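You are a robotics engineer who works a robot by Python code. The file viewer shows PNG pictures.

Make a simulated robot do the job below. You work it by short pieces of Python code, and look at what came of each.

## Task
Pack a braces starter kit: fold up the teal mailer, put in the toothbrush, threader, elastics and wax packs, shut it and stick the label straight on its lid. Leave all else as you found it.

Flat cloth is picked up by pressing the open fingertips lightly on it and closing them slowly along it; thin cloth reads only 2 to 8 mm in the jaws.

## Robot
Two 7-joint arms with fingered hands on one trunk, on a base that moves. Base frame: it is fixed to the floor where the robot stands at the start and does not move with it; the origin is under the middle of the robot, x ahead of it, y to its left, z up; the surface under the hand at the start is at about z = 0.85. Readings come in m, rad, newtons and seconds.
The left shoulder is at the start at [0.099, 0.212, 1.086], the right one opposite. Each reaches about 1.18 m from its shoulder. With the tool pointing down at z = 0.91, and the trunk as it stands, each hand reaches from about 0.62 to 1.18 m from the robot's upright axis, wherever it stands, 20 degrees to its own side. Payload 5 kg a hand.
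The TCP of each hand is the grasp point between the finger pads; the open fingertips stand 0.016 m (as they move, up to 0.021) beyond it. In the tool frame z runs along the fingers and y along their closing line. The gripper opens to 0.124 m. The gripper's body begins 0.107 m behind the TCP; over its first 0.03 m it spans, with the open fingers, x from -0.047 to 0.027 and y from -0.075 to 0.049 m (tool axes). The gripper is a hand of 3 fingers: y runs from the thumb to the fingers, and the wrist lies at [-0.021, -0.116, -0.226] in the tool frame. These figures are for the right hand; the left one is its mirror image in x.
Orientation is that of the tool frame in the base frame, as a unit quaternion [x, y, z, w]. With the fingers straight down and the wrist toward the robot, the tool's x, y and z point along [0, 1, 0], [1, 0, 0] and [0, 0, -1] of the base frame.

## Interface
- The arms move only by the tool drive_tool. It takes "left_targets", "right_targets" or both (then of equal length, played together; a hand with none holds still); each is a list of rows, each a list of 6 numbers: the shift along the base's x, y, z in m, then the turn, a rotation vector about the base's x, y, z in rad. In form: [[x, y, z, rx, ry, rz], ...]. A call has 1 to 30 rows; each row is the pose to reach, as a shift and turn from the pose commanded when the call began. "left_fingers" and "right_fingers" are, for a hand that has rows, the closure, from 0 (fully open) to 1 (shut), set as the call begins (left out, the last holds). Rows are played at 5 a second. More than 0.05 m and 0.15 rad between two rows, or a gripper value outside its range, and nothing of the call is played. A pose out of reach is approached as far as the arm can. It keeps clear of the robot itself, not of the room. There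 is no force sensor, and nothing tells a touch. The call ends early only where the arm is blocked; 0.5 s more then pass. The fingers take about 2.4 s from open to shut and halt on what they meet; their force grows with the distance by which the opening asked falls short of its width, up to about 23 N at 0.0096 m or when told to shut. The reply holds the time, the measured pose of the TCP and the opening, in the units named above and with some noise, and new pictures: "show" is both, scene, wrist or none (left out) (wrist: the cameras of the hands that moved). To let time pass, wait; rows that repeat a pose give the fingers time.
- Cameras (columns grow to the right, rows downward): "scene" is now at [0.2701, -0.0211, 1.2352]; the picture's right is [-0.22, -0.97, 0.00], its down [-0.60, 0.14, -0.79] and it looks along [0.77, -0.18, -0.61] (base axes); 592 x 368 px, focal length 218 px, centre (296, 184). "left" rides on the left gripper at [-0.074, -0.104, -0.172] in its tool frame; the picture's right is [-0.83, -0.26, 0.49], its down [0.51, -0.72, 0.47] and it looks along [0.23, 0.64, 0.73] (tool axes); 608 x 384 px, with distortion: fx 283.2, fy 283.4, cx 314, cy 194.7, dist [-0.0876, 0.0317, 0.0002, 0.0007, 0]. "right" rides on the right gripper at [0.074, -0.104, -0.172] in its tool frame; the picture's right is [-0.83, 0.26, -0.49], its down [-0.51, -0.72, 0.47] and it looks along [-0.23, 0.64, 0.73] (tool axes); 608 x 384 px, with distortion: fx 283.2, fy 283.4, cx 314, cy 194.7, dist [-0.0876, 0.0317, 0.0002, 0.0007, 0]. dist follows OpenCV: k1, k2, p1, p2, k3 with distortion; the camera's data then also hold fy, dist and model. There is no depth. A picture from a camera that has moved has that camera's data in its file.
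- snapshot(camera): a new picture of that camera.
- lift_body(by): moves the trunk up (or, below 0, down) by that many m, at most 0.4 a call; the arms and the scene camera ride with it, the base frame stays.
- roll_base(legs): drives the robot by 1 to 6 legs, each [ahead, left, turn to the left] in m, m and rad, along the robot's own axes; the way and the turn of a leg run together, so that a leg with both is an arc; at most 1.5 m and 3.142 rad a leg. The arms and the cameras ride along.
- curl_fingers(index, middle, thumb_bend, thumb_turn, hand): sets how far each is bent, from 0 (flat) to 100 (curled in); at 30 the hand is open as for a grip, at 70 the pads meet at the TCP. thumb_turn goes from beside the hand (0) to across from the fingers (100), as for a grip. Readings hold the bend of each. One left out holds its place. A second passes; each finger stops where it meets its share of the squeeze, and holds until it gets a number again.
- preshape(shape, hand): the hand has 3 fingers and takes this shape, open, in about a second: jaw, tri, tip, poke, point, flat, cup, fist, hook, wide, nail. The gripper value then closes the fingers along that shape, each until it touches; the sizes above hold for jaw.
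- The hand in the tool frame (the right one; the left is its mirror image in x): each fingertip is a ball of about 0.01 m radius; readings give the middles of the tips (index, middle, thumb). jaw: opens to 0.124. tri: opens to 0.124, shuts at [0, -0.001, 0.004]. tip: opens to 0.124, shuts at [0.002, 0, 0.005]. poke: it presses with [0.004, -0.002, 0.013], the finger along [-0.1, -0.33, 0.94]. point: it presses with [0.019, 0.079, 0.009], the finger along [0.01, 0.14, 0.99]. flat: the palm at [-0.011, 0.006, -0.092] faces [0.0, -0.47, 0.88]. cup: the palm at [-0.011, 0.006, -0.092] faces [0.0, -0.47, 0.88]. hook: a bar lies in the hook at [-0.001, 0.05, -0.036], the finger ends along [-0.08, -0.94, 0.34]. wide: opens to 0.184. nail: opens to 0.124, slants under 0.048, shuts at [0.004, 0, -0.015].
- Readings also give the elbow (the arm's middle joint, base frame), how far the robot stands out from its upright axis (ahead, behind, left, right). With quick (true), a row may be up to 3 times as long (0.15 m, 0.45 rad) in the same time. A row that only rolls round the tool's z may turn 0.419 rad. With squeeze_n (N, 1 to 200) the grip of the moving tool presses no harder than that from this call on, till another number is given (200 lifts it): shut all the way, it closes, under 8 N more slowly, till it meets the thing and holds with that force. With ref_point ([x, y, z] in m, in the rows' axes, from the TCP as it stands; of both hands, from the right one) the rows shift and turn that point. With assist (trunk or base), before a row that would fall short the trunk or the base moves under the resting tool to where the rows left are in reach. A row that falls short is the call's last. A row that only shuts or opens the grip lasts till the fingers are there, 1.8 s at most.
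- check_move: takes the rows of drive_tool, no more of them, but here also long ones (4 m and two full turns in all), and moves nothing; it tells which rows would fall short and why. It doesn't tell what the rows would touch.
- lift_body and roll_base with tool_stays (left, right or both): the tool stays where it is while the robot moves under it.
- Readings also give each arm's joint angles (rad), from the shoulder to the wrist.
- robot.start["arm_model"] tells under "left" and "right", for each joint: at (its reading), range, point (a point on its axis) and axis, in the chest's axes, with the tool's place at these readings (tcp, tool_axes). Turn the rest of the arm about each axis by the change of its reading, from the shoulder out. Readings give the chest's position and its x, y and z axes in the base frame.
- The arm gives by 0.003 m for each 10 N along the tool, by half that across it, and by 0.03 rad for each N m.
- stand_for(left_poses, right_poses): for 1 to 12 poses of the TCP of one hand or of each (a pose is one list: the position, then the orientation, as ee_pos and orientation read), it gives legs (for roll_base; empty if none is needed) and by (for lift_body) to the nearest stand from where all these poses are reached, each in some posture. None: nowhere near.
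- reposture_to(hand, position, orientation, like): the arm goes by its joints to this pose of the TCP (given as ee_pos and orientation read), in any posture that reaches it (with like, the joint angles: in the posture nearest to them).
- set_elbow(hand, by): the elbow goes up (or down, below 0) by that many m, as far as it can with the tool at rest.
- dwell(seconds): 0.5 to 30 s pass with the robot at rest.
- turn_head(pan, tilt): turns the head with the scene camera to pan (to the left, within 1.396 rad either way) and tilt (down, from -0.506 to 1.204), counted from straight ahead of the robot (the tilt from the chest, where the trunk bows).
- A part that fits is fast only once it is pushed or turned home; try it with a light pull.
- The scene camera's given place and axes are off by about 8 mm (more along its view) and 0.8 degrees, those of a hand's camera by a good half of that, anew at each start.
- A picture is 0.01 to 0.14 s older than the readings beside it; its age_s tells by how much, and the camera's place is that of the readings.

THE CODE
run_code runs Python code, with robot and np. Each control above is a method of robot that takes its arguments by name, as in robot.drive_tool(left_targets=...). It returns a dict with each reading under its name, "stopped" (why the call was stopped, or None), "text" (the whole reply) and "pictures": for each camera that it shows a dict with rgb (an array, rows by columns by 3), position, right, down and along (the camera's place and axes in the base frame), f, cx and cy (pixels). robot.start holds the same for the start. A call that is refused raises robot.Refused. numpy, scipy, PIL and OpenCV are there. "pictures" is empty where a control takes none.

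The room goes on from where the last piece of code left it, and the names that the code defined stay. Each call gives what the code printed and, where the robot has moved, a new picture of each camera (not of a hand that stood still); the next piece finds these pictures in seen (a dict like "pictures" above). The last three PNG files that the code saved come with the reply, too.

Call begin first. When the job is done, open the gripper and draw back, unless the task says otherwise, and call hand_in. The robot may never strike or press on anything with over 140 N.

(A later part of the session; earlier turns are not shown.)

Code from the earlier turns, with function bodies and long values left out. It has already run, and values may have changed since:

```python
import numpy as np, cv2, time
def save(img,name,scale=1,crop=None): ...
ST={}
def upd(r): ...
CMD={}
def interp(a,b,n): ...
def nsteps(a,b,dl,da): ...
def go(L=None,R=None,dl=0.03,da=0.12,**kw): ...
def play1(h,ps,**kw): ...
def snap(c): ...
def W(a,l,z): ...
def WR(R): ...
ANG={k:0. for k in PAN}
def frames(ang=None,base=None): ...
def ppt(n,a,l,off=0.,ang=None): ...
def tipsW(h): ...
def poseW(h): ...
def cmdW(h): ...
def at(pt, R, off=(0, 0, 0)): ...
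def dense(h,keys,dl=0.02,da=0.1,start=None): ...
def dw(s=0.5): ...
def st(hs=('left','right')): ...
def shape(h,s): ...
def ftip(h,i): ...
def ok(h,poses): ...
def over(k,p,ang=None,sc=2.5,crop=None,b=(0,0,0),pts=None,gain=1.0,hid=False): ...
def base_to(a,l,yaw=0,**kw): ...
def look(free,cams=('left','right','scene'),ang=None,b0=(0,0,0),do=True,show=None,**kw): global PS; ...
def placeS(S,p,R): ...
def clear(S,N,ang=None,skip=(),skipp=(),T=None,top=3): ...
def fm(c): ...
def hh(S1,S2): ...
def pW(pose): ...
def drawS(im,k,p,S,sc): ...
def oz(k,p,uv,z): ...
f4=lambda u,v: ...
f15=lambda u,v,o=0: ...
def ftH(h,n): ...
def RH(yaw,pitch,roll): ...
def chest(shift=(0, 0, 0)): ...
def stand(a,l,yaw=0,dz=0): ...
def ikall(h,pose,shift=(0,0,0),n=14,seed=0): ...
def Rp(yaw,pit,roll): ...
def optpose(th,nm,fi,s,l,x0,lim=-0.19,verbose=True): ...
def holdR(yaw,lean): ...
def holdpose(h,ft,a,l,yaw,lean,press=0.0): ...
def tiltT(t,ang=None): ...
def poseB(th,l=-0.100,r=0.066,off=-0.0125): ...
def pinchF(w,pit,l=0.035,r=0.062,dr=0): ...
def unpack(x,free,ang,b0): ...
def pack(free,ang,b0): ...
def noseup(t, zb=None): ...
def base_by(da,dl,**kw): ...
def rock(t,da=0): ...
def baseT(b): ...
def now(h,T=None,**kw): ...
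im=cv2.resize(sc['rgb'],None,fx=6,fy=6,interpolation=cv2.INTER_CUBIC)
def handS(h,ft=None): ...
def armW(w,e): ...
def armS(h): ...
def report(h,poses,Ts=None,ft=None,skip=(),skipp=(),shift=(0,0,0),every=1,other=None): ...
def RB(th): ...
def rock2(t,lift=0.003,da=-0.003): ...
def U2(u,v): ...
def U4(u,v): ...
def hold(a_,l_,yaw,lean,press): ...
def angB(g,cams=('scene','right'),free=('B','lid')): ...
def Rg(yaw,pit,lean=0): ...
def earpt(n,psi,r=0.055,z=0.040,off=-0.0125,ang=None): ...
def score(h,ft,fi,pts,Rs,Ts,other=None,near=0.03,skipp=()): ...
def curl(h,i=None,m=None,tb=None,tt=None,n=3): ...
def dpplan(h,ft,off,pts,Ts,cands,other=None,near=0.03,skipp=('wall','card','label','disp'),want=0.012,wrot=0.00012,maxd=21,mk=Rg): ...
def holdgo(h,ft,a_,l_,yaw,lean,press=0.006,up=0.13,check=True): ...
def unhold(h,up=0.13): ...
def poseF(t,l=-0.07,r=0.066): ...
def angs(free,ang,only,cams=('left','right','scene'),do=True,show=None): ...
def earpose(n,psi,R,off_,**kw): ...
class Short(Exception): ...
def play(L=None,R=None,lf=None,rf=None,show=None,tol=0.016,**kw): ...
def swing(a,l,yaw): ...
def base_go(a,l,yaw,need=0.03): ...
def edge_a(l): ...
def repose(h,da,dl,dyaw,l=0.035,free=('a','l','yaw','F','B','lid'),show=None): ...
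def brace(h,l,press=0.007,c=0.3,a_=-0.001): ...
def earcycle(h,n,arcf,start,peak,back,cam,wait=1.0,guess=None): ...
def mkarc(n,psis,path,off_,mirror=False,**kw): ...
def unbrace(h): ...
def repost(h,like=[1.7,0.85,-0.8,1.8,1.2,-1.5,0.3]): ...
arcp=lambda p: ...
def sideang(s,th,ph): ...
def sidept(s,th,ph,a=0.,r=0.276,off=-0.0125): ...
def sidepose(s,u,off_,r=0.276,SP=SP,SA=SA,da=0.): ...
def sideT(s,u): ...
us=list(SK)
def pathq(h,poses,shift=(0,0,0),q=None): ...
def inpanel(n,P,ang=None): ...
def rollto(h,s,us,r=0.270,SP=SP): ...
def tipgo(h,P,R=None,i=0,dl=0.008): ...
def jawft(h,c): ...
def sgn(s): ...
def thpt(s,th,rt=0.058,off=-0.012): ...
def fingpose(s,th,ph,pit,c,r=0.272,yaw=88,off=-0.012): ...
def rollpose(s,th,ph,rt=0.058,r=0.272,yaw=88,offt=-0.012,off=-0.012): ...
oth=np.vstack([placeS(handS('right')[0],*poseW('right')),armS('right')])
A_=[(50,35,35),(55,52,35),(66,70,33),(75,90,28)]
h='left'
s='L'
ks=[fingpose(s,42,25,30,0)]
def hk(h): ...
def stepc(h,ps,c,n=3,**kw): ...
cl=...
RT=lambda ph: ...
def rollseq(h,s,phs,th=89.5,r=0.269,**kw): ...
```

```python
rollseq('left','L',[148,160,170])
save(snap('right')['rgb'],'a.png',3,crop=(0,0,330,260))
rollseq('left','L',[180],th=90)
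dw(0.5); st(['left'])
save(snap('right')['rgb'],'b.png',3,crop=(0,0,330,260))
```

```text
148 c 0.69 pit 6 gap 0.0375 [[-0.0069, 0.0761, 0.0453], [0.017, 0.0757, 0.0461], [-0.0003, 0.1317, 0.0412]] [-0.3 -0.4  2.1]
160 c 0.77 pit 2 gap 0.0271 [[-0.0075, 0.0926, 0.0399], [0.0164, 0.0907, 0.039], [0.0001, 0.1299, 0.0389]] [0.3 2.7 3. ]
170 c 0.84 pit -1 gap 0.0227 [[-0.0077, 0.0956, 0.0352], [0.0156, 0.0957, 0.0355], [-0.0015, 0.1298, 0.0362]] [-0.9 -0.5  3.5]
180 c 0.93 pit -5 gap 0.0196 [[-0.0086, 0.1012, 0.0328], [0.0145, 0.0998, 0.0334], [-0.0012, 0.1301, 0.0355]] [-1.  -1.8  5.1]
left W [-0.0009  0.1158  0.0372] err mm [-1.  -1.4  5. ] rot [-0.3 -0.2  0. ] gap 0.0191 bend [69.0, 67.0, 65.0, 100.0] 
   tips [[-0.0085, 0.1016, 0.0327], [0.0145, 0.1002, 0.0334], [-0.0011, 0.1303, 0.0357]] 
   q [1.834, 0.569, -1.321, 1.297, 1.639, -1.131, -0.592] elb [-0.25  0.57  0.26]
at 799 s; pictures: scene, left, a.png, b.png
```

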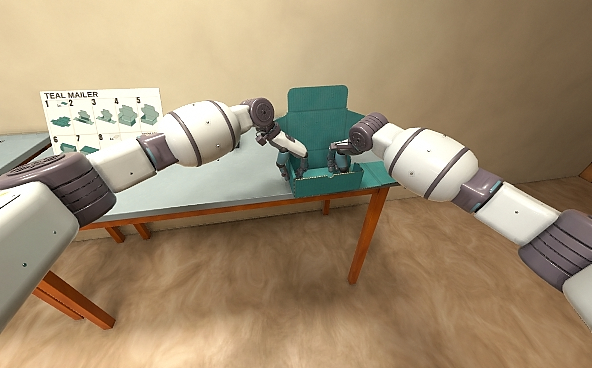

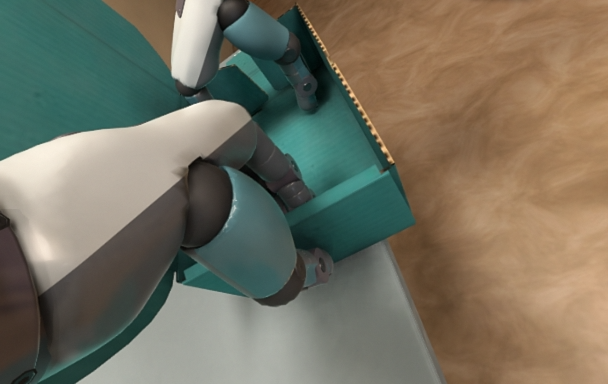

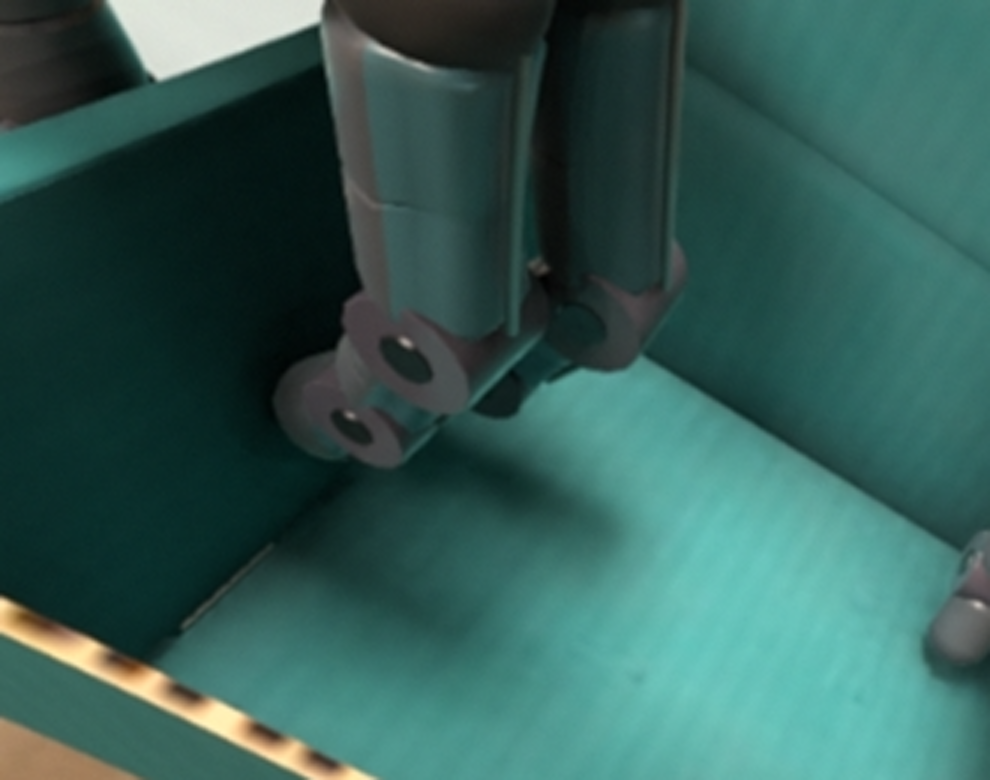

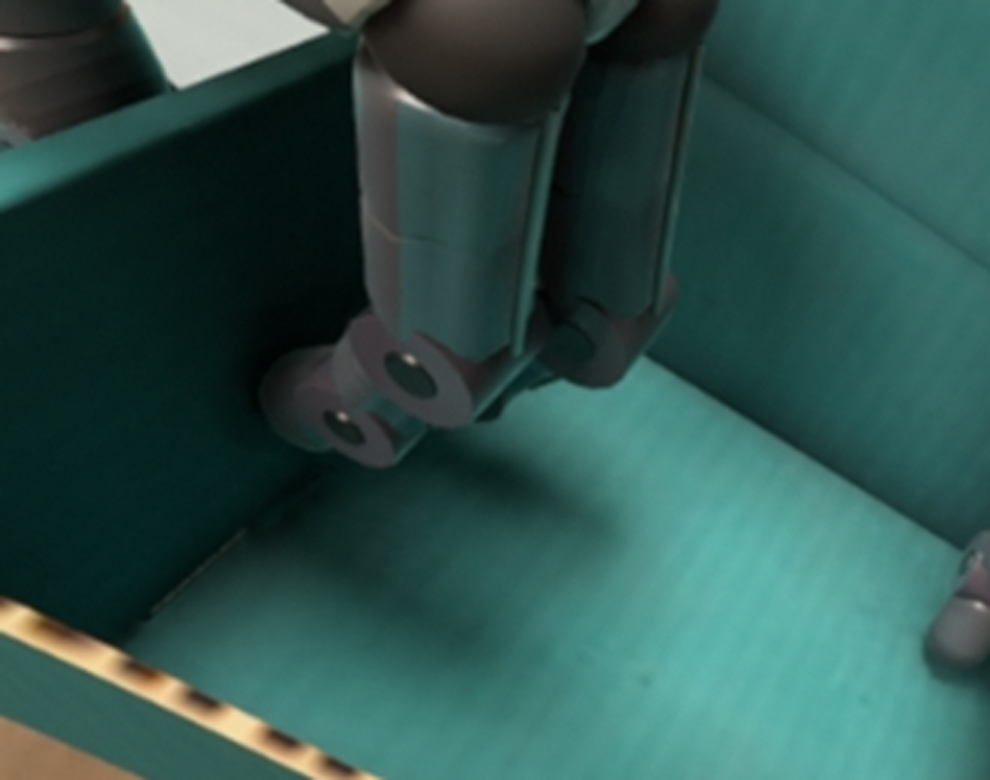

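```python
p,R=cmdW('left')
stepc('left',(W(*(p+[0,0.001,0.002])),WR(R)),1.0,n=5); dw(0.7); st(['left'])
pr=snap('right')
def gam(im,g=0.55): return (255*(im/255.)**g).astype(np.uint8)
save(gam(pr['rgb']),'a.png',4,crop=(0,80,240,260))
im=over('right',pr,{'SL':90,'spL':90,'IL':90},sc=4,crop=(0,80,240,260),only=('IL','base'),pts=[(a,0.113,0.0025) for a in(-0.056,-0.024,0.024,0.056)]); save(gam(im),'b.png')
```

```text
left W [-0.0002  0.1179  0.0384] err mm [-0.2 -0.3  4.2] rot [-0.2 -0.2  0. ] gap 0.0103 bend [70.0, 68.0, 68.0, 100.0] 
   tips [[-0.009, 0.1061, 0.0326], [0.015, 0.1049, 0.0335], [-0.0002, 0.1291, 0.0376]] 
   q [1.834, 0.572, -1.321, 1.299, 1.637, -1.136, -0.59] elb [-0.25  0.57  0.26]
Traceback (most recent call last):
  File "code126", line 6, in <module>
    im=over('right',pr,{'SL':90,'spL':90,'IL':90},sc=4,crop=(0,80,240,260),only=('IL','base'),pts=[(a,0.113,0.0025) for a in(-0.056,-0.024,0.024,0.056)]); save(gam(im),'b.png')
TypeError: over() got an unexpected keyword argument 'only'
at 801 s; pictures: scene, left, a.png
```

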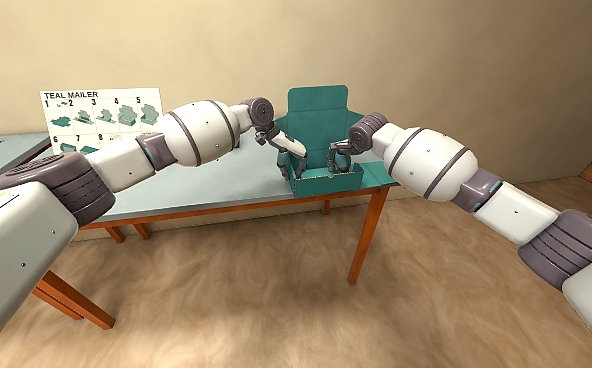

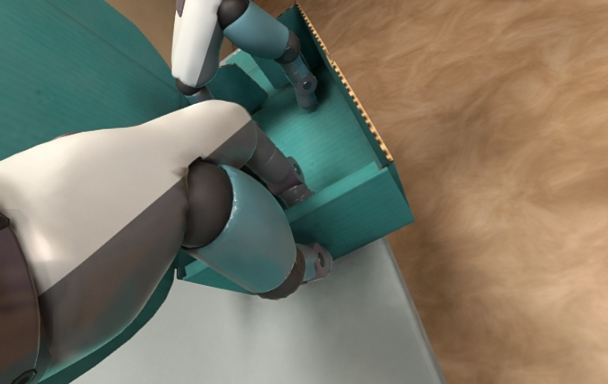

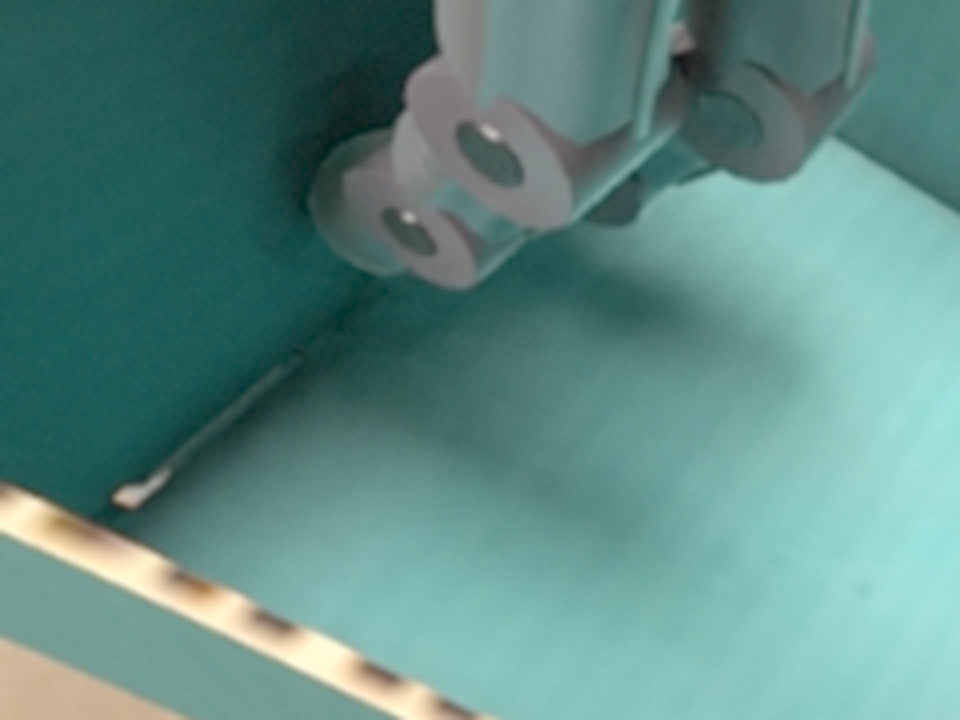

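```python
p,R=cmdW('left')
stepc('left',(W(*(p+[0,0.0,0.004])),WR(R)),0.72,n=5); dw(1.0); st(['left'])
pr=snap('right')
save(gam(pr['rgb']),'a.png',3,crop=(0,0,330,260))
```

```text
left W [-0.0006  0.118   0.0383] err mm [-0.6 -0.2  0.1] rot [-0.1 -0.  -0.1] gap 0.0349 bend [59.0, 59.0, 59.0, 100.0] 
   tips [[-0.0086, 0.0906, 0.0306], [0.0162, 0.0923, 0.031], [-0.002, 0.1458, 0.0383]] 
   q [1.834, 0.572, -1.319, 1.3, 1.637, -1.14, -0.588] elb [-0.25  0.57  0.26]
at 805 s; pictures: scene, left, a.png
```

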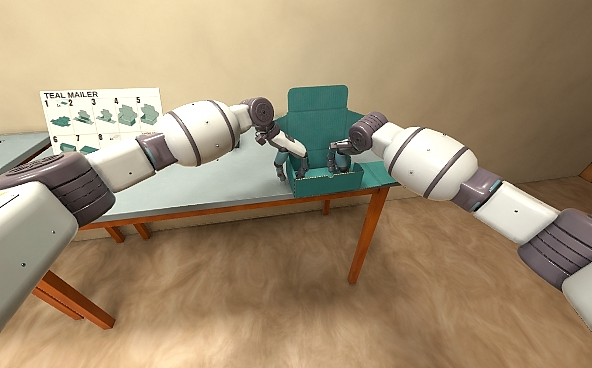

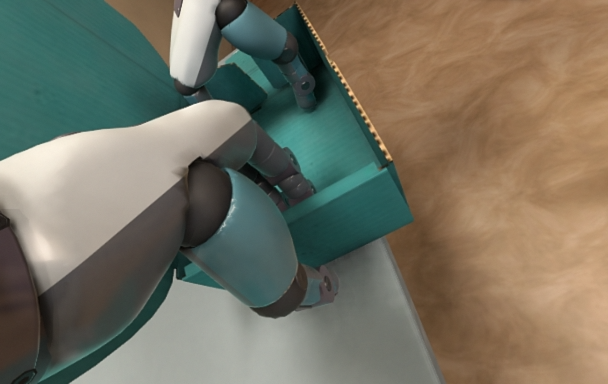

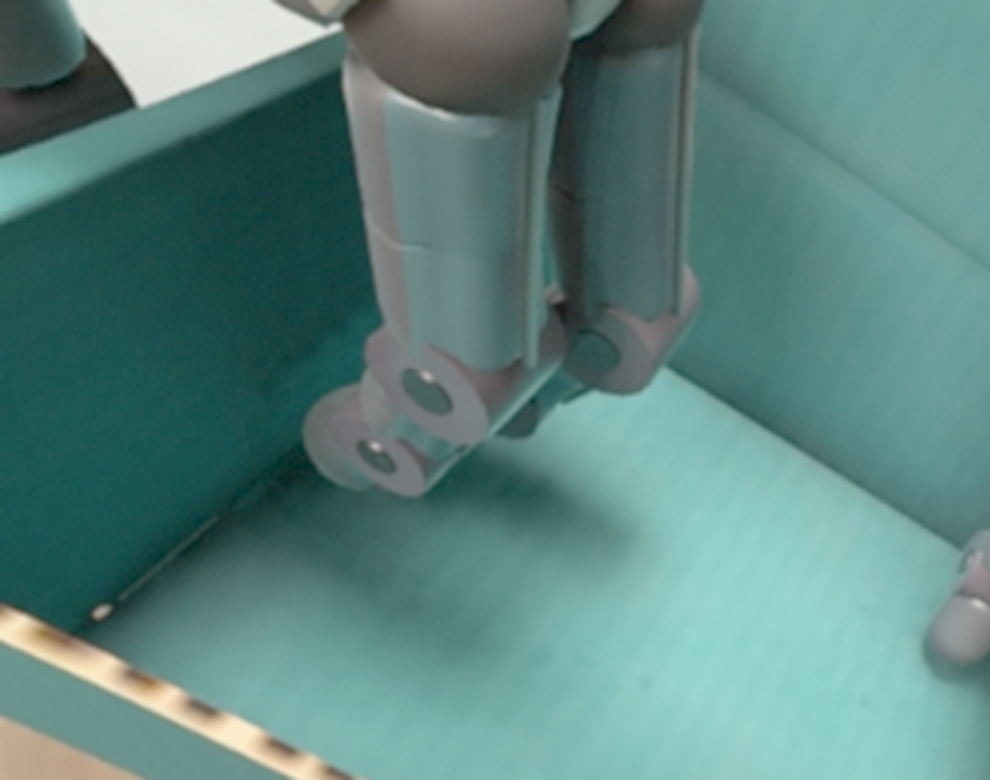

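```python
p,R=cmdW('left')
go(L=(W(p[0],p[1],0.13),None),dl=0.015)
go(L=(W(-0.02,0.22,0.19),WR(Rg(-60,0,0))))
unbrace('right')
ANG.update(SL=90,spL=90,IL=90,eFL=90,eBL=90)
look(['a','l','yaw','F','B','lid'],show=('left','right','scene'))
```

```text
edgefit {'a': -0.5, 'l': -1.5, 'yaw': -0.1, 'F': 85.1, 'B': 84.8, 'lid': 1.1} n 1126 med 0.29
O [ 0.6103 -0.2335  0.85  ] YAW -9.49 {'F': 85.1, 'B': 84.8, 'lid': 1.1, 'eFL': 90.0, 'eBL': 90.0, 'SL': 90.0, 'spL': 90.0, 'IL': 90.0, 'eFR': 97.3, 'eBR': 97.5, 'dR': 1.0}
at 812 s; pictures: scene, right, left, a.png, b.png, c.png
```

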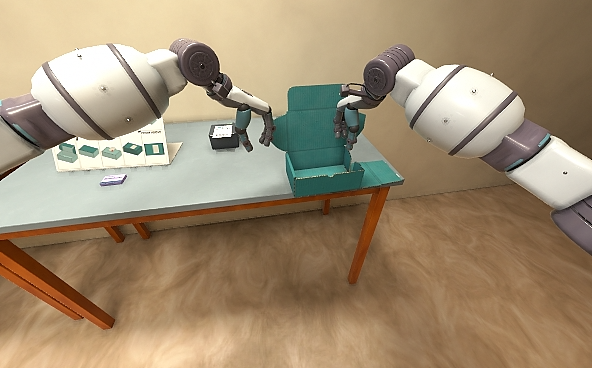

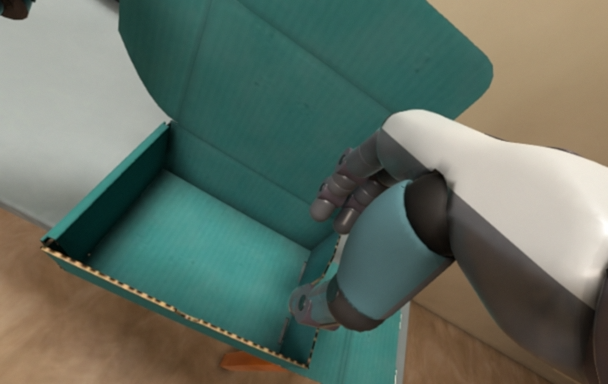

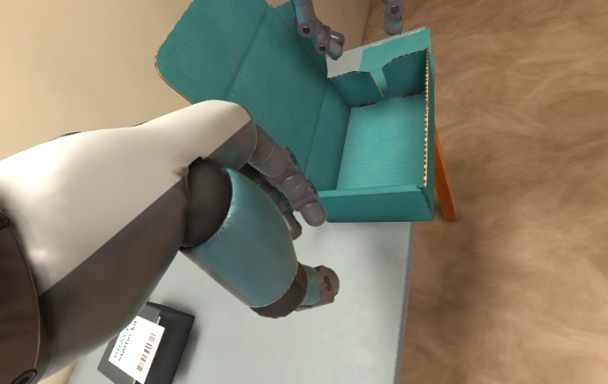

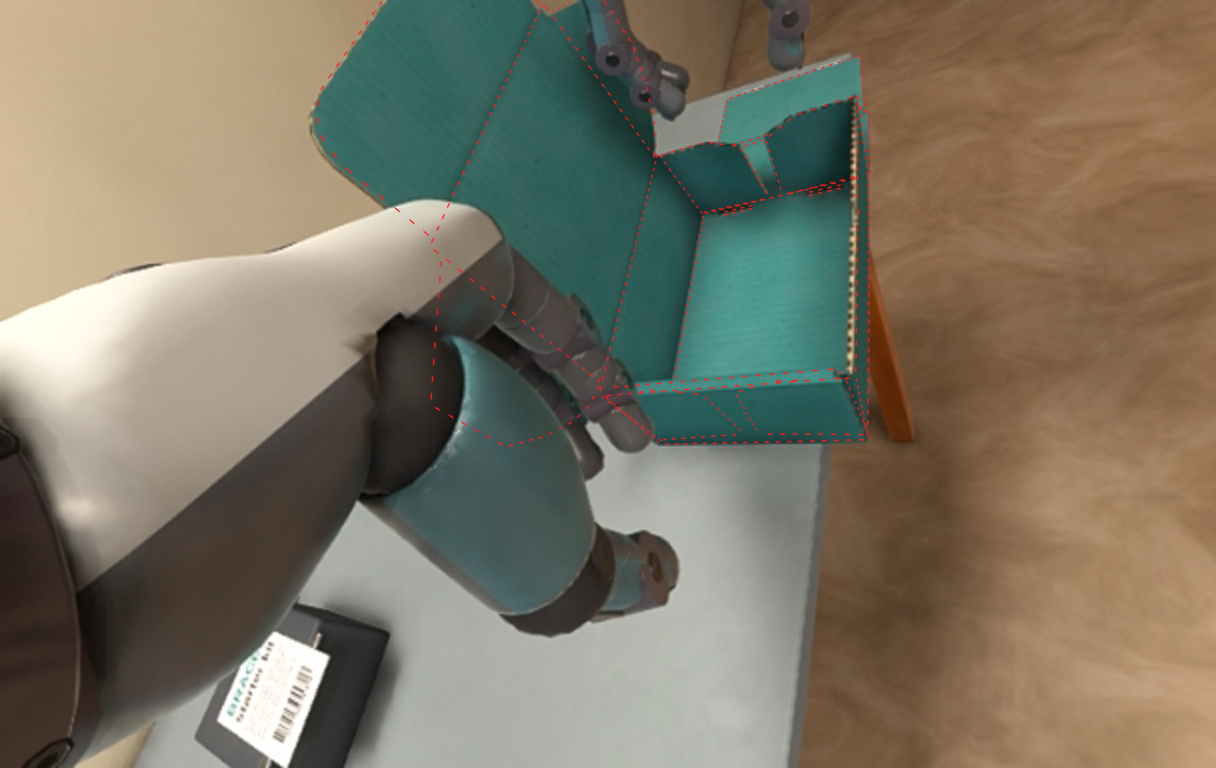

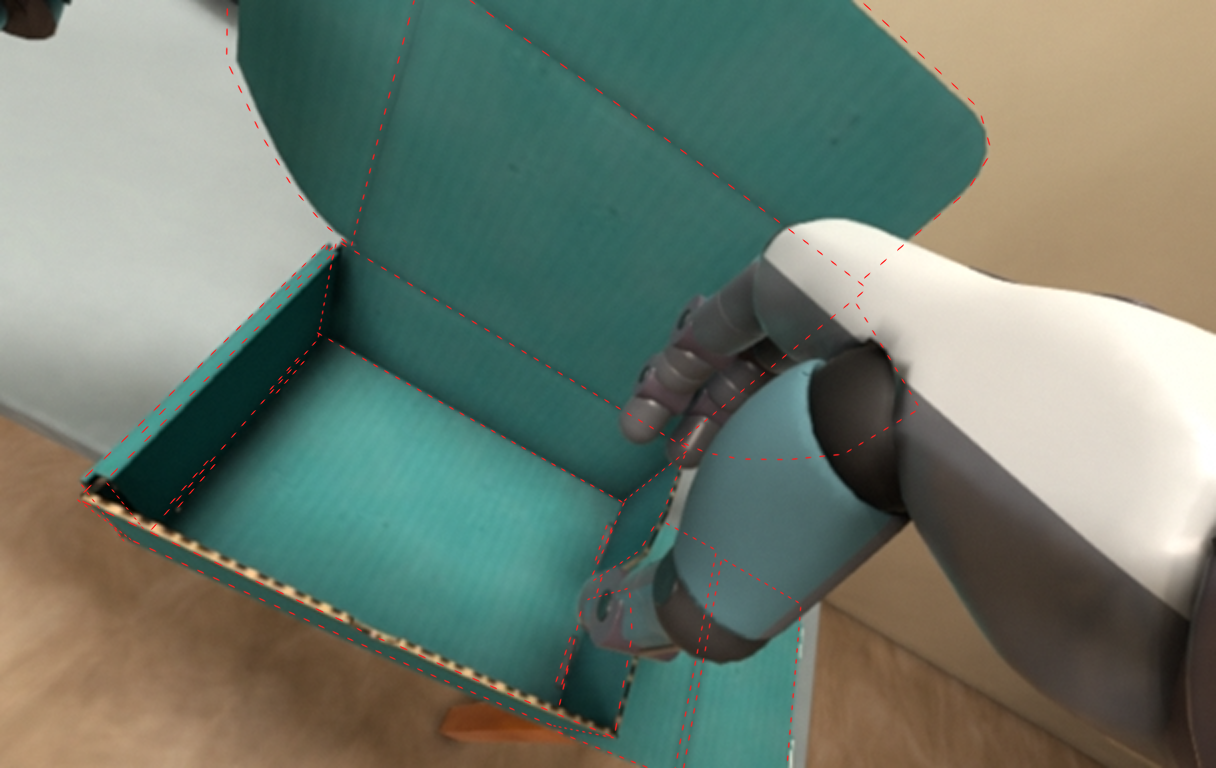

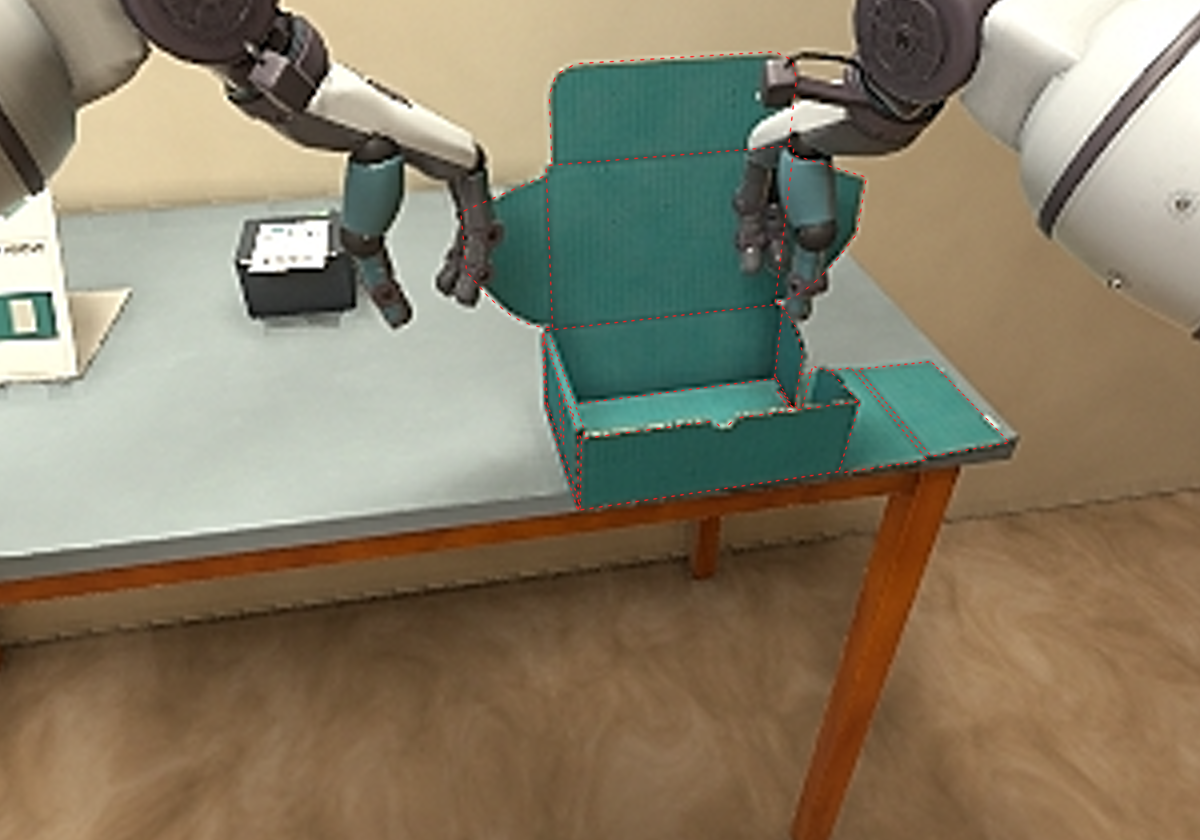

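```python
go(L=(W(-0.06,0.22,0.2),WR(Rg(-20,0,0))))
repose('right',-0.006,0.0,-3,l=-0.035)
print(edge_a(0.12),edge_a(0),edge_a(-0.275))
go(L=(W(-0.06,0.14,0.2),WR(Rg(0,0,0))),R=(W(-0.08,-0.24,0.2),WR(Rg(20,0,0))))
base_to(-0.87,0.0,0,tool_stays='both'); st()
```

```text
every row is in reach
edgefit {'a': -10.5, 'l': -2.2, 'yaw': -1.5, 'F': 85.3, 'B': 83.6, 'lid': 1.6} n 725 med 0.3
O [ 0.5996 -0.2339  0.85  ] YAW -11.02 {'F': 85.3, 'B': 83.6, 'lid': 1.6, 'eFL': 90.0, 'eBL': 90.0, 'SL': 90.0, 'spL': 90.0, 'IL': 90.0, 'eFR': 97.3, 'eBR': 97.5, 'dR': 1.0}
-0.038193872100261955 -0.039284869185118136 -0.04178507083791355
base [-0.8726  0.0051  0.    ] -0.38549915811082336
left W [-0.0625  0.1338  0.1988] err mm [ 0.  -0.1  0. ] rot [0. 0. 0.] gap 0.0349 bend [59.0, 59.0, 59.0, 100.0] 
   tips [[-0.035, 0.1248, 0.1933], [-0.0358, 0.1496, 0.1936], [-0.0903, 0.1335, 0.1966]] 
   q [2.042, 0.766, -1.36, 1.822, 1.026, -1.424, 1.049] elb [-0.42  0.52  0.34]
right W [-0.0838 -0.2476  0.201 ] err mm [ 0. -0.  0.] rot [ 0.  0. -0.] gap 0.0433 bend [56.0, 56.0, 56.0, 100.0] 
   tips [[-0.0575, -0.2298, 0.1965], [-0.0492, -0.2526, 0.1957], [-0.1146, -0.2592, 0.1975]] 
   q [1.787, 0.944, -1.014, 1.82, 1.194, -1.325, 0.442] elb [-0.5  -0.58  0.28]
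at 838 s; pictures: scene, right, left
```

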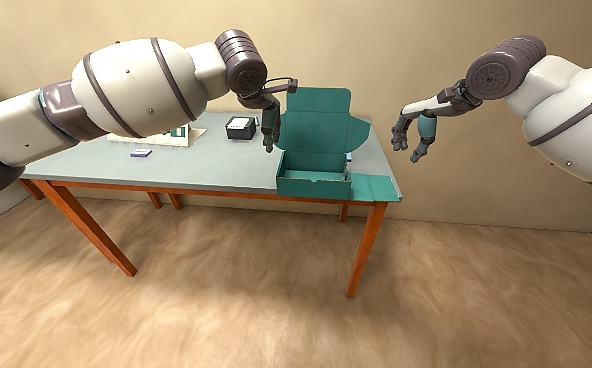

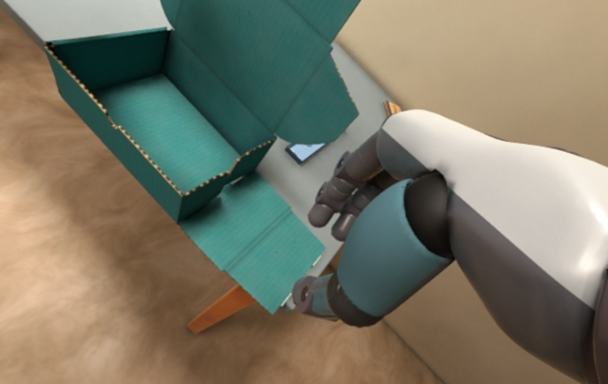

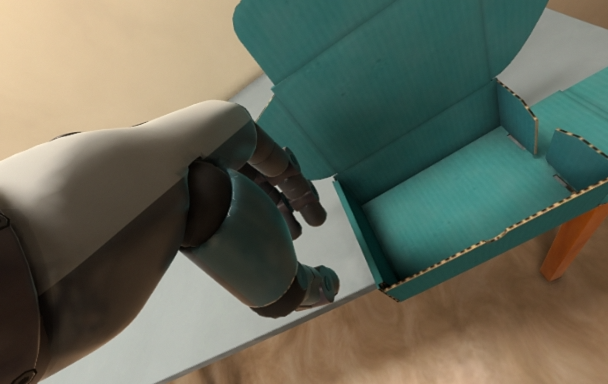

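```python
go(L=(W(-0.06,0.07,0.2),WR(Rg(0,0,0))),R=(W(-0.06,-0.40,0.2),WR(Rg(50,0,0))))
base_to(-0.845,-0.30,18,tool_stays='both')
shape('right','flat'); curl('right',i=12,m=100)
st()
look(['a','l','yaw','F','B','lid','eFR','eBR'])
brace('left',0.055,press=0.007,c=0.55,a_=0.004)
oth=np.vstack([placeS(handS('left')[0],*poseW('left')),armS('left')])
it=ftip('right',0); print(it)
R0=Rg(55,55,0); rr=0.268
keys=[at((-0.07,-0.30,0.12),Rg(60,10,0),it),at((-0.115,-0.29,0.04),Rg(58,35,0),it),at((-0.11,-0.28,-0.03),R0,it),sidepose('R',-8,it,rr,da=-0.001)]
report('right',dense('right',keys,dl=0.03),other=oth,every=3)
print(ok('right',keys+[sidepose('R',u,it) for u in us[1:]]))
print(edge_a(-0.27))
```

```text
base [-0.8443 -0.3095  0.    ] 17.376192490944696
left W [-0.0542  0.0621  0.1988] err mm [0.1 0.  0.1] rot [ 0.  0. -0.] gap 0.0349 bend [59.0, 59.0, 59.0, 100.0] 
   tips [[-0.0267, 0.053, 0.1933], [-0.0274, 0.0778, 0.1937], [-0.0821, 0.0618, 0.1965]] 
   q [2.023, 0.7, -1.337, 1.62, 1.162, -1.234, 0.628] elb [-0.54  0.3   0.34]
right W [-0.0613 -0.4079  0.1995] err mm [ 0.  -0.1  0. ] rot [-0. -0.  0.] gap 0.0522 bend [11.0, 83.0, 33.0, 13.0] 
   tips [[-0.0032, -0.3211, 0.2148], [-0.0633, -0.4322, 0.2252], [-0.0548, -0.3226, 0.2571]] 
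   q [1.681, 1.183, -0.925, 1.911, 1.443, -1.227, 0.113] elb [-0.39 -0.84  0.3 ]
edgefit {'a': 1.2, 'l': -0.2, 'yaw': 0.1, 'F': 84.9, 'B': 85.0, 'lid': -1.4, 'eFR': 90.4, 'eBR': 93.8} n 1196 med 0.29
O [ 0.6007 -0.2343  0.85  ] YAW -10.97 {'F': 84.9, 'B': 85.0, 'lid': -1.4, 'eFL': 90.0, 'eBL': 90.0, 'SL': 90.0, 'spL': 90.0, 'IL': 90.0, 'eFR': 90.4, 'eBR': 93.8, 'dR': 1.0}
every row is in reach
left W [0.0027 0.0545 0.019 ] err mm [-1.3 -0.5  7.5] rot [-0.2 -0.  -0.1] gap 0.0553 bend [52.0, 52.0, 53.0, 100.0] 
   tips [[0.0391, 0.0452, 0.0141], [0.0402, 0.0695, 0.0138], [-0.0355, 0.0547, 0.0148]] 
   q [1.831, 0.578, -1.408, 1.403, 1.007, -1.002, 0.616] elb [-0.51  0.26  0.26]
[ 0.0126  0.1037 -0.0151]
0 ik 0.000 mg 0.58 [ 1.6  1.2 -0.9  1.9  1.4 -1.1  0.1] dR/idxT:161 IR/idxT:184 table/idxT:186 hh 272
3 ik 0.000 mg 0.51 [ 1.5  1.3 -0.9  2.   1.5 -0.9 -0.1] IR/idxT:126 table/idxT:129 spR/idxT:154 hh 261
6 ik 0.000 mg 0.45 [ 1.3  1.3 -1.   2.1  1.4 -0.5 -0.1] IR/idxT:77 table/idxT:89 spR/idxT:110 hh 263
9 ik 0.000 mg 0.48 [ 1.1  1.3 -1.1  2.   1.3  0.  -0.1] IR/idxT:46 table/idxT:72 spR/idxT:85 hh 281
12 ik 0.000 mg 0.67 [ 1.   1.2 -1.2  1.8  1.1  0.4 -0.1] IR/idxT:29 table/idxT:57 spR/idxT:69 hh 304
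15 ik 0.000 mg 0.88 [ 1.1  1.  -1.2  1.6  1.   0.5  0. ] table/idxT:4 IR/idxT:21 spR/idxT:52 hh 303
every row is in reach
-0.04315086174294347
at 863 s; pictures: scene, right, left
```

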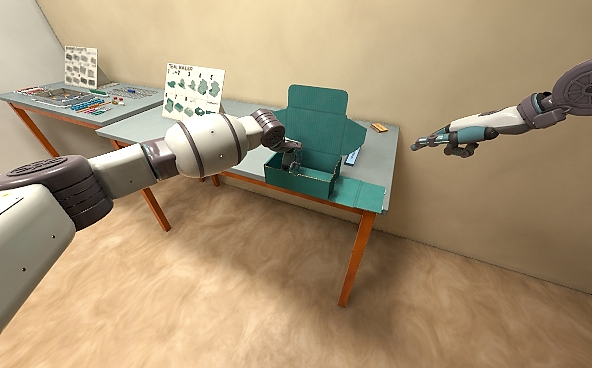

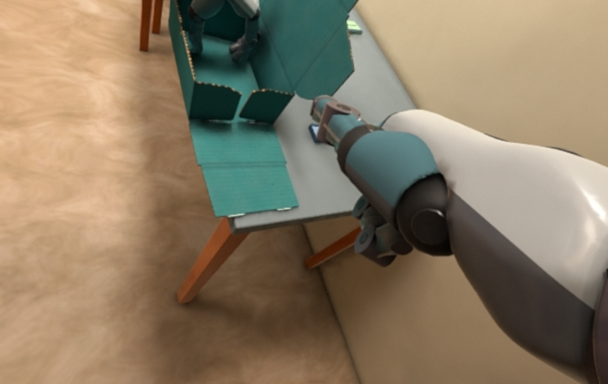

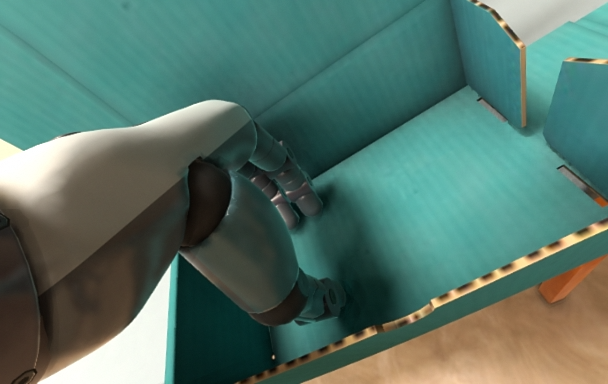

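```python
curl('right',m=99); it=ftip('right',0); print(ST['right_bend'],it)
keys=[at((-0.07,-0.30,0.12),Rg(60,10,0),it),at((-0.115,-0.29,0.04),Rg(58,35,0),it),at((-0.11,-0.28,-0.03),R0,it),sidepose('R',-7,it,rr,da=-0.003)]
play(R=dense('right',keys,dl=0.025)); st(['right'])
play(R=[sidepose('R',u,it,rr,da=-0.003) for u in range(-5,21,3)]); print(ftip('right',0),ST['right_joint angles'])
save(over('scene',snap('scene'),{'SR':19},sc=4,crop=(220,70,520,270)),'a.png')
rollto('right','R',[28,36,44,52,60],r=rr)
ANG.update(SR=56,spR=5,IR=4)
look(['SR','IR'],show=('right','scene'),rngs=(12,8,5,3,2))
print(inpanel('IR',tipsW('right')[0]),ST['right_joint angles'])
```

```text
[11.0, 99.0, 33.0, 13.0] [ 0.0126  0.1037 -0.0151]
right W [-0.0787 -0.3086 -0.1212] err mm [-2.   2.6  1.3] rot [-0.  -0.1  0. ] gap 0.0522 bend [11.0, 99.0, 33.0, 13.0] 
   tips [[-0.0622, -0.2627, -0.0276], [-0.1029, -0.3668, -0.0908], [-0.1247, -0.2855, -0.0318]] 
   q [0.953, 1.025, -1.052, 1.658, 0.873, 0.471, 0.093] elb [-0.47 -0.82  0.12]
[ 0.0114  0.0981 -0.0111] [0.962, 1.141, -0.941, 1.859, 1.023, 0.18, 0.03]
28 [ 0.0111  0.0961 -0.0096] [-0.0482 -0.2593  0.0561] [16.0, 99.0, 33.0, 13.0]
36 [ 0.0111  0.0961 -0.0096] [-0.0408 -0.2495  0.0776] [16.0, 99.0, 33.0, 13.0]
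44 [ 0.0111  0.0961 -0.0096] [-0.0338 -0.2345  0.0937] [17.0, 99.0, 33.0, 13.0]
52 [ 0.0111  0.0961 -0.0096] [-0.025  -0.2196  0.1104] [17.0, 99.0, 33.0, 13.0]
60 [ 0.0111  0.0961 -0.0096] [-0.018  -0.2049  0.1237] [16.0, 99.0, 33.0, 13.0]
edgefit {'SR': 54.5, 'IR': 8.9} n 858 med 0.31
O [ 0.6007 -0.2343  0.85  ] YAW -10.97 {'F': 84.9, 'B': 85.0, 'lid': -1.4, 'eFL': 90.0, 'eBL': 90.0, 'SL': 90.0, 'spL': 90.0, 'IL': 90.0, 'eFR': 90.4, 'eBR': 93.8, 'SR': 54.5, 'spR': 5.0, 'IR': 8.9, 'dR': 1.0}
[-0.018  -0.2677 -0.0123] [2.59, 0.901, -2.564, 1.744, 0.368, 0.297, 1.271]
at 881 s; pictures: scene, right, a.png, b.png, c.png
```

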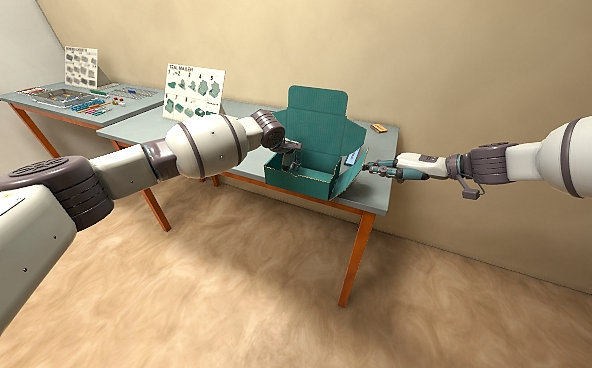

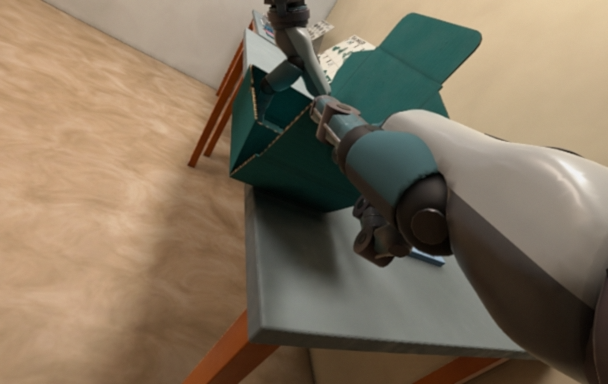

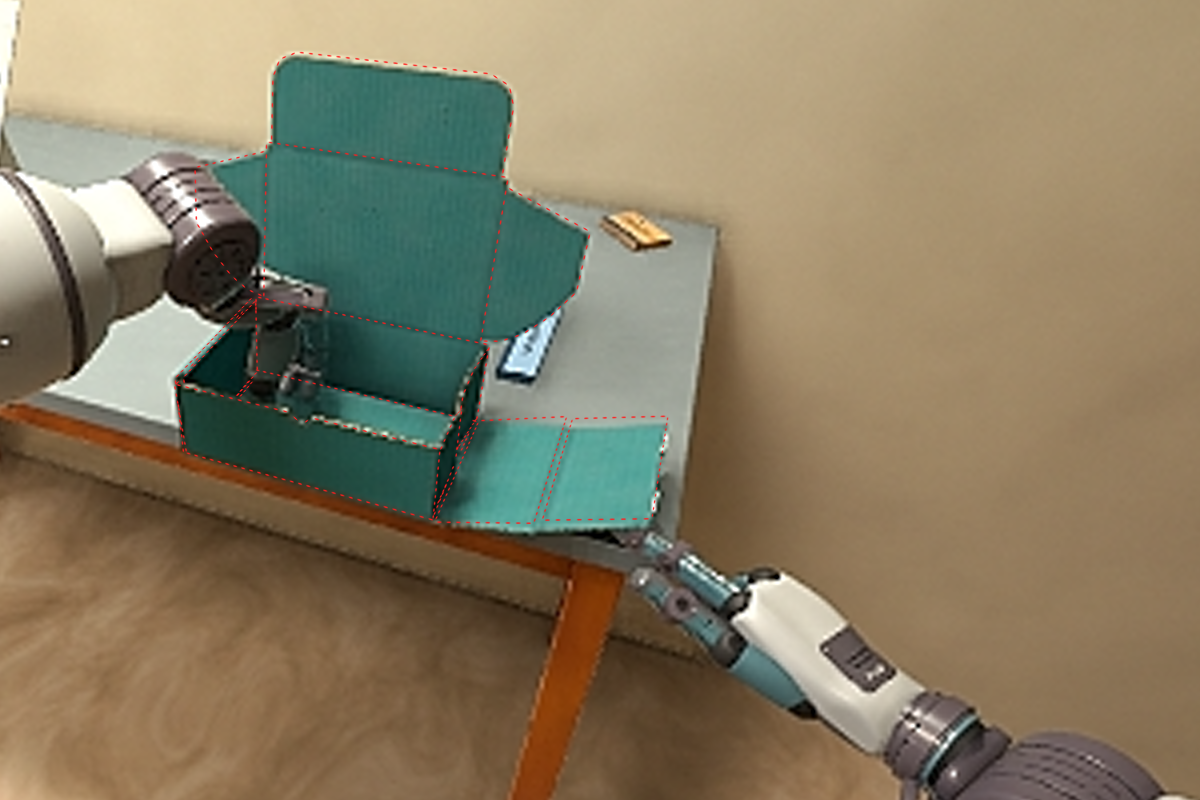

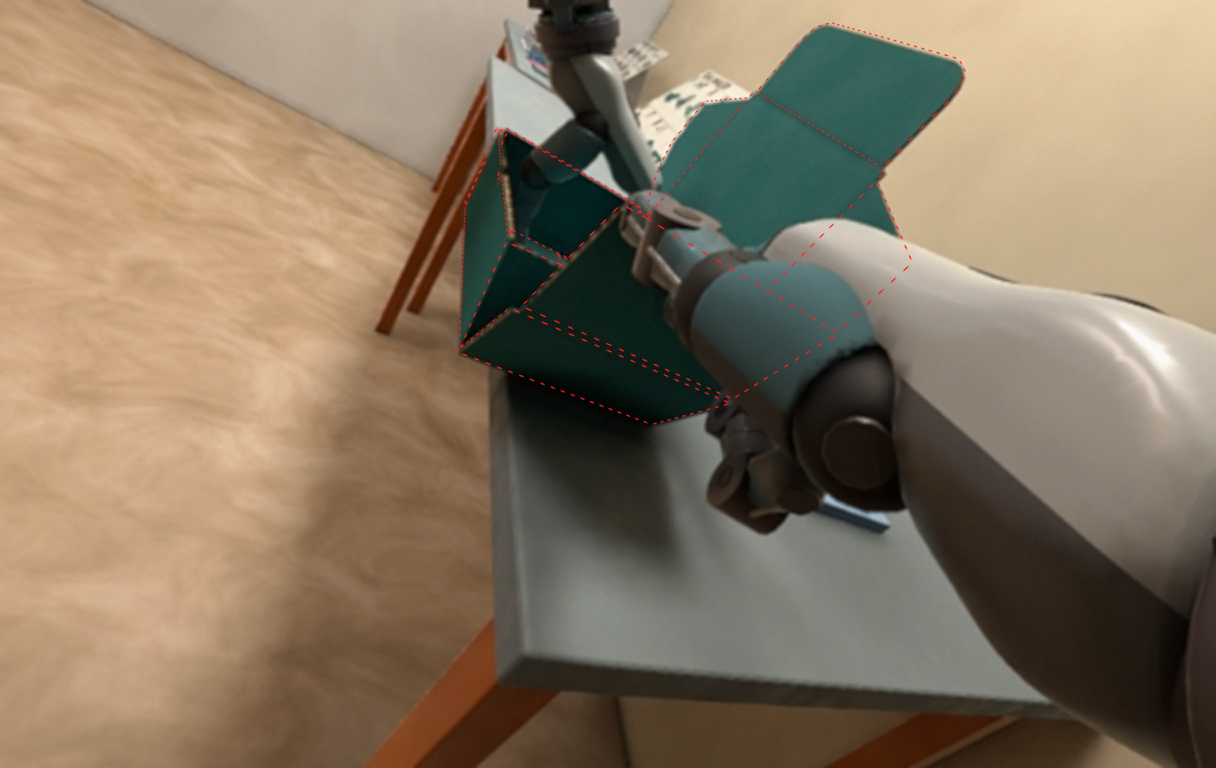

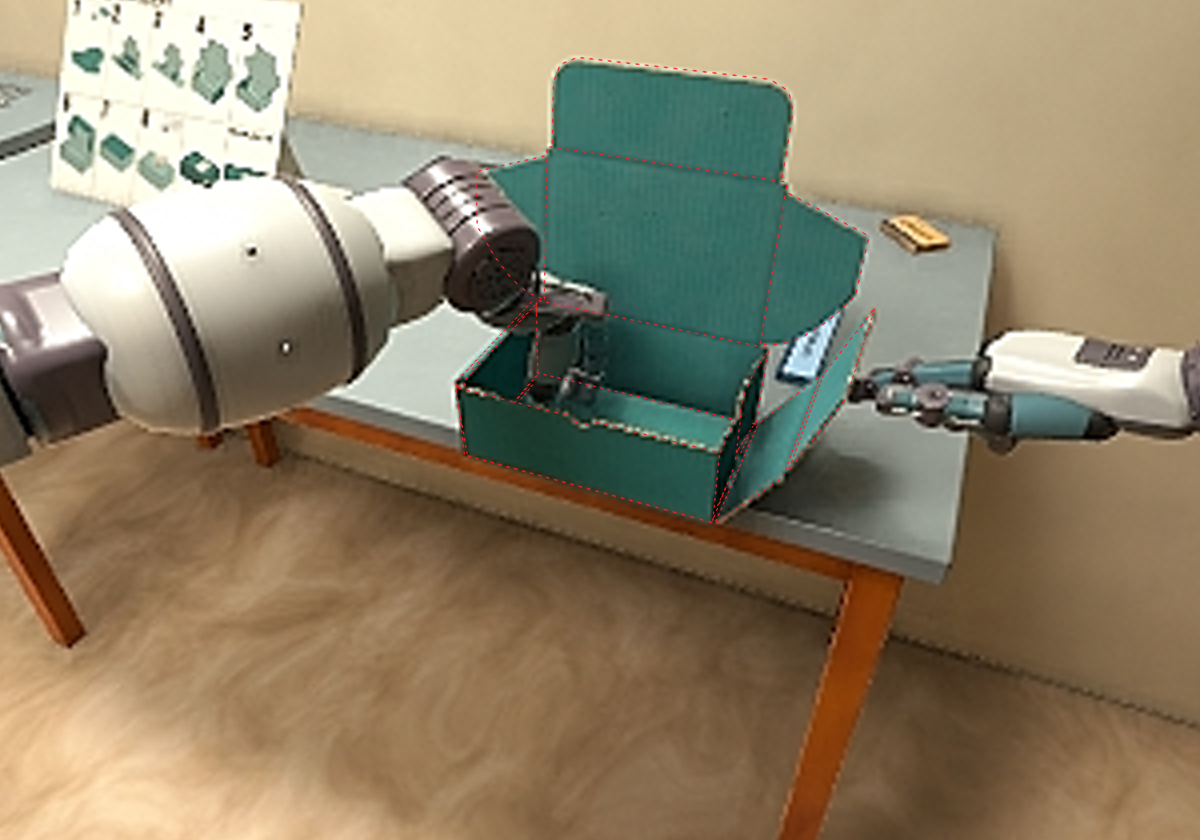

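```python
st(['right'])
it=ftip('right',0)
def sp2(s,th,ph,ypl,it,r=0.272,a=0.): return at(sidept(s,th,ph,a,r),Rg(*ypl),it)
rest=[sp2('R',66,16,(76,16,0),it,a=-0.012),sp2('R',78,22,(80,7,0),it,a=-0.005),sp2('R',80,45,(80,-3,0),it),sp2('R',79,72,(80,-8,0),it),sp2('R',79,98,(80,-12,0),it)]
print(ok('right',rest))
for x in pathq('right',[CMD['right']]+rest): print(x[0].round(2),round(x[1],3),round(x[2],2),x[3][3].round(2))
```

```text
right W [-0.0345 -0.2894  0.0785] err mm [-0.6  0.4  0.4] rot [ 0.2 -0.1 -0.4] gap 0.0531 bend [16.0, 99.0, 33.0, 13.0] 
   tips [[-0.018, -0.2049, 0.1237], [-0.0327, -0.3272, 0.1375], [-0.0693, -0.2333, 0.1577]] 
   q [2.59, 0.901, -2.564, 1.744, 0.368, 0.297, 1.271] elb [-0.33 -0.75  0.49]
every row is in reach
[ 1.25  0.94 -0.67  1.74  1.62 -0.87 -0.55] 0.0 0.77 [-0.39 -0.78  0.16]
[ 1.4   0.87 -0.73  1.67  1.6  -1.05 -0.53] 0.0 0.84 [-0.35 -0.74  0.18]
[ 1.57  0.76 -0.82  1.56  1.54 -1.24 -0.5 ] 0.0 0.77 [-0.3  -0.68  0.2 ]
[ 1.7   0.66 -0.92  1.48  1.46 -1.38 -0.42] 0.0 0.62 [-0.27 -0.63  0.23]
[ 1.74  0.6  -0.98  1.42  1.41 -1.44 -0.39] 0.0 0.57 [-0.26 -0.6   0.24]
[ 1.76  0.55 -1.02  1.38  1.38 -1.46 -0.38] 0.0 0.54 [-0.26 -0.58  0.24]
at 881 s; pictures: scene
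```

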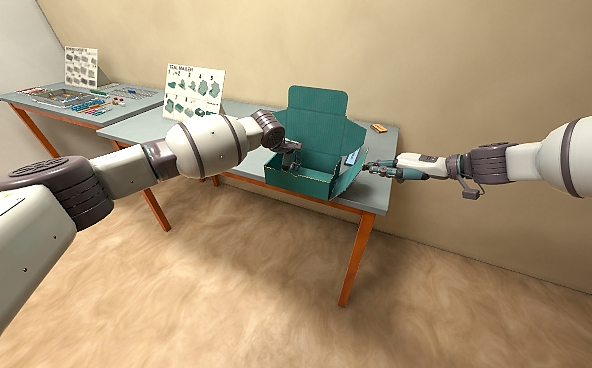

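```python
r=upd(robot.set_elbow(hand='right',by=-0.28)); print(r['stopped']); st(['right'])
print(ok('right',rest))
```

```text
None
right W [-0.0343 -0.2895  0.0786] err mm [-0.4  0.4  0.5] rot [ 0.  -0.1 -0.1] gap 0.0531 bend [16.0, 99.0, 33.0, 13.0] 
   tips [[-0.0188, -0.2037, 0.1238], [-0.0323, -0.3271, 0.1376], [-0.0698, -0.2338, 0.1584]] 
   q [1.492, 1.059, -1.03, 1.744, -1.351, 0.686, 2.56] elb [-0.37 -0.8   0.23]
every row is in reach
at 885 s; pictures: scene
```

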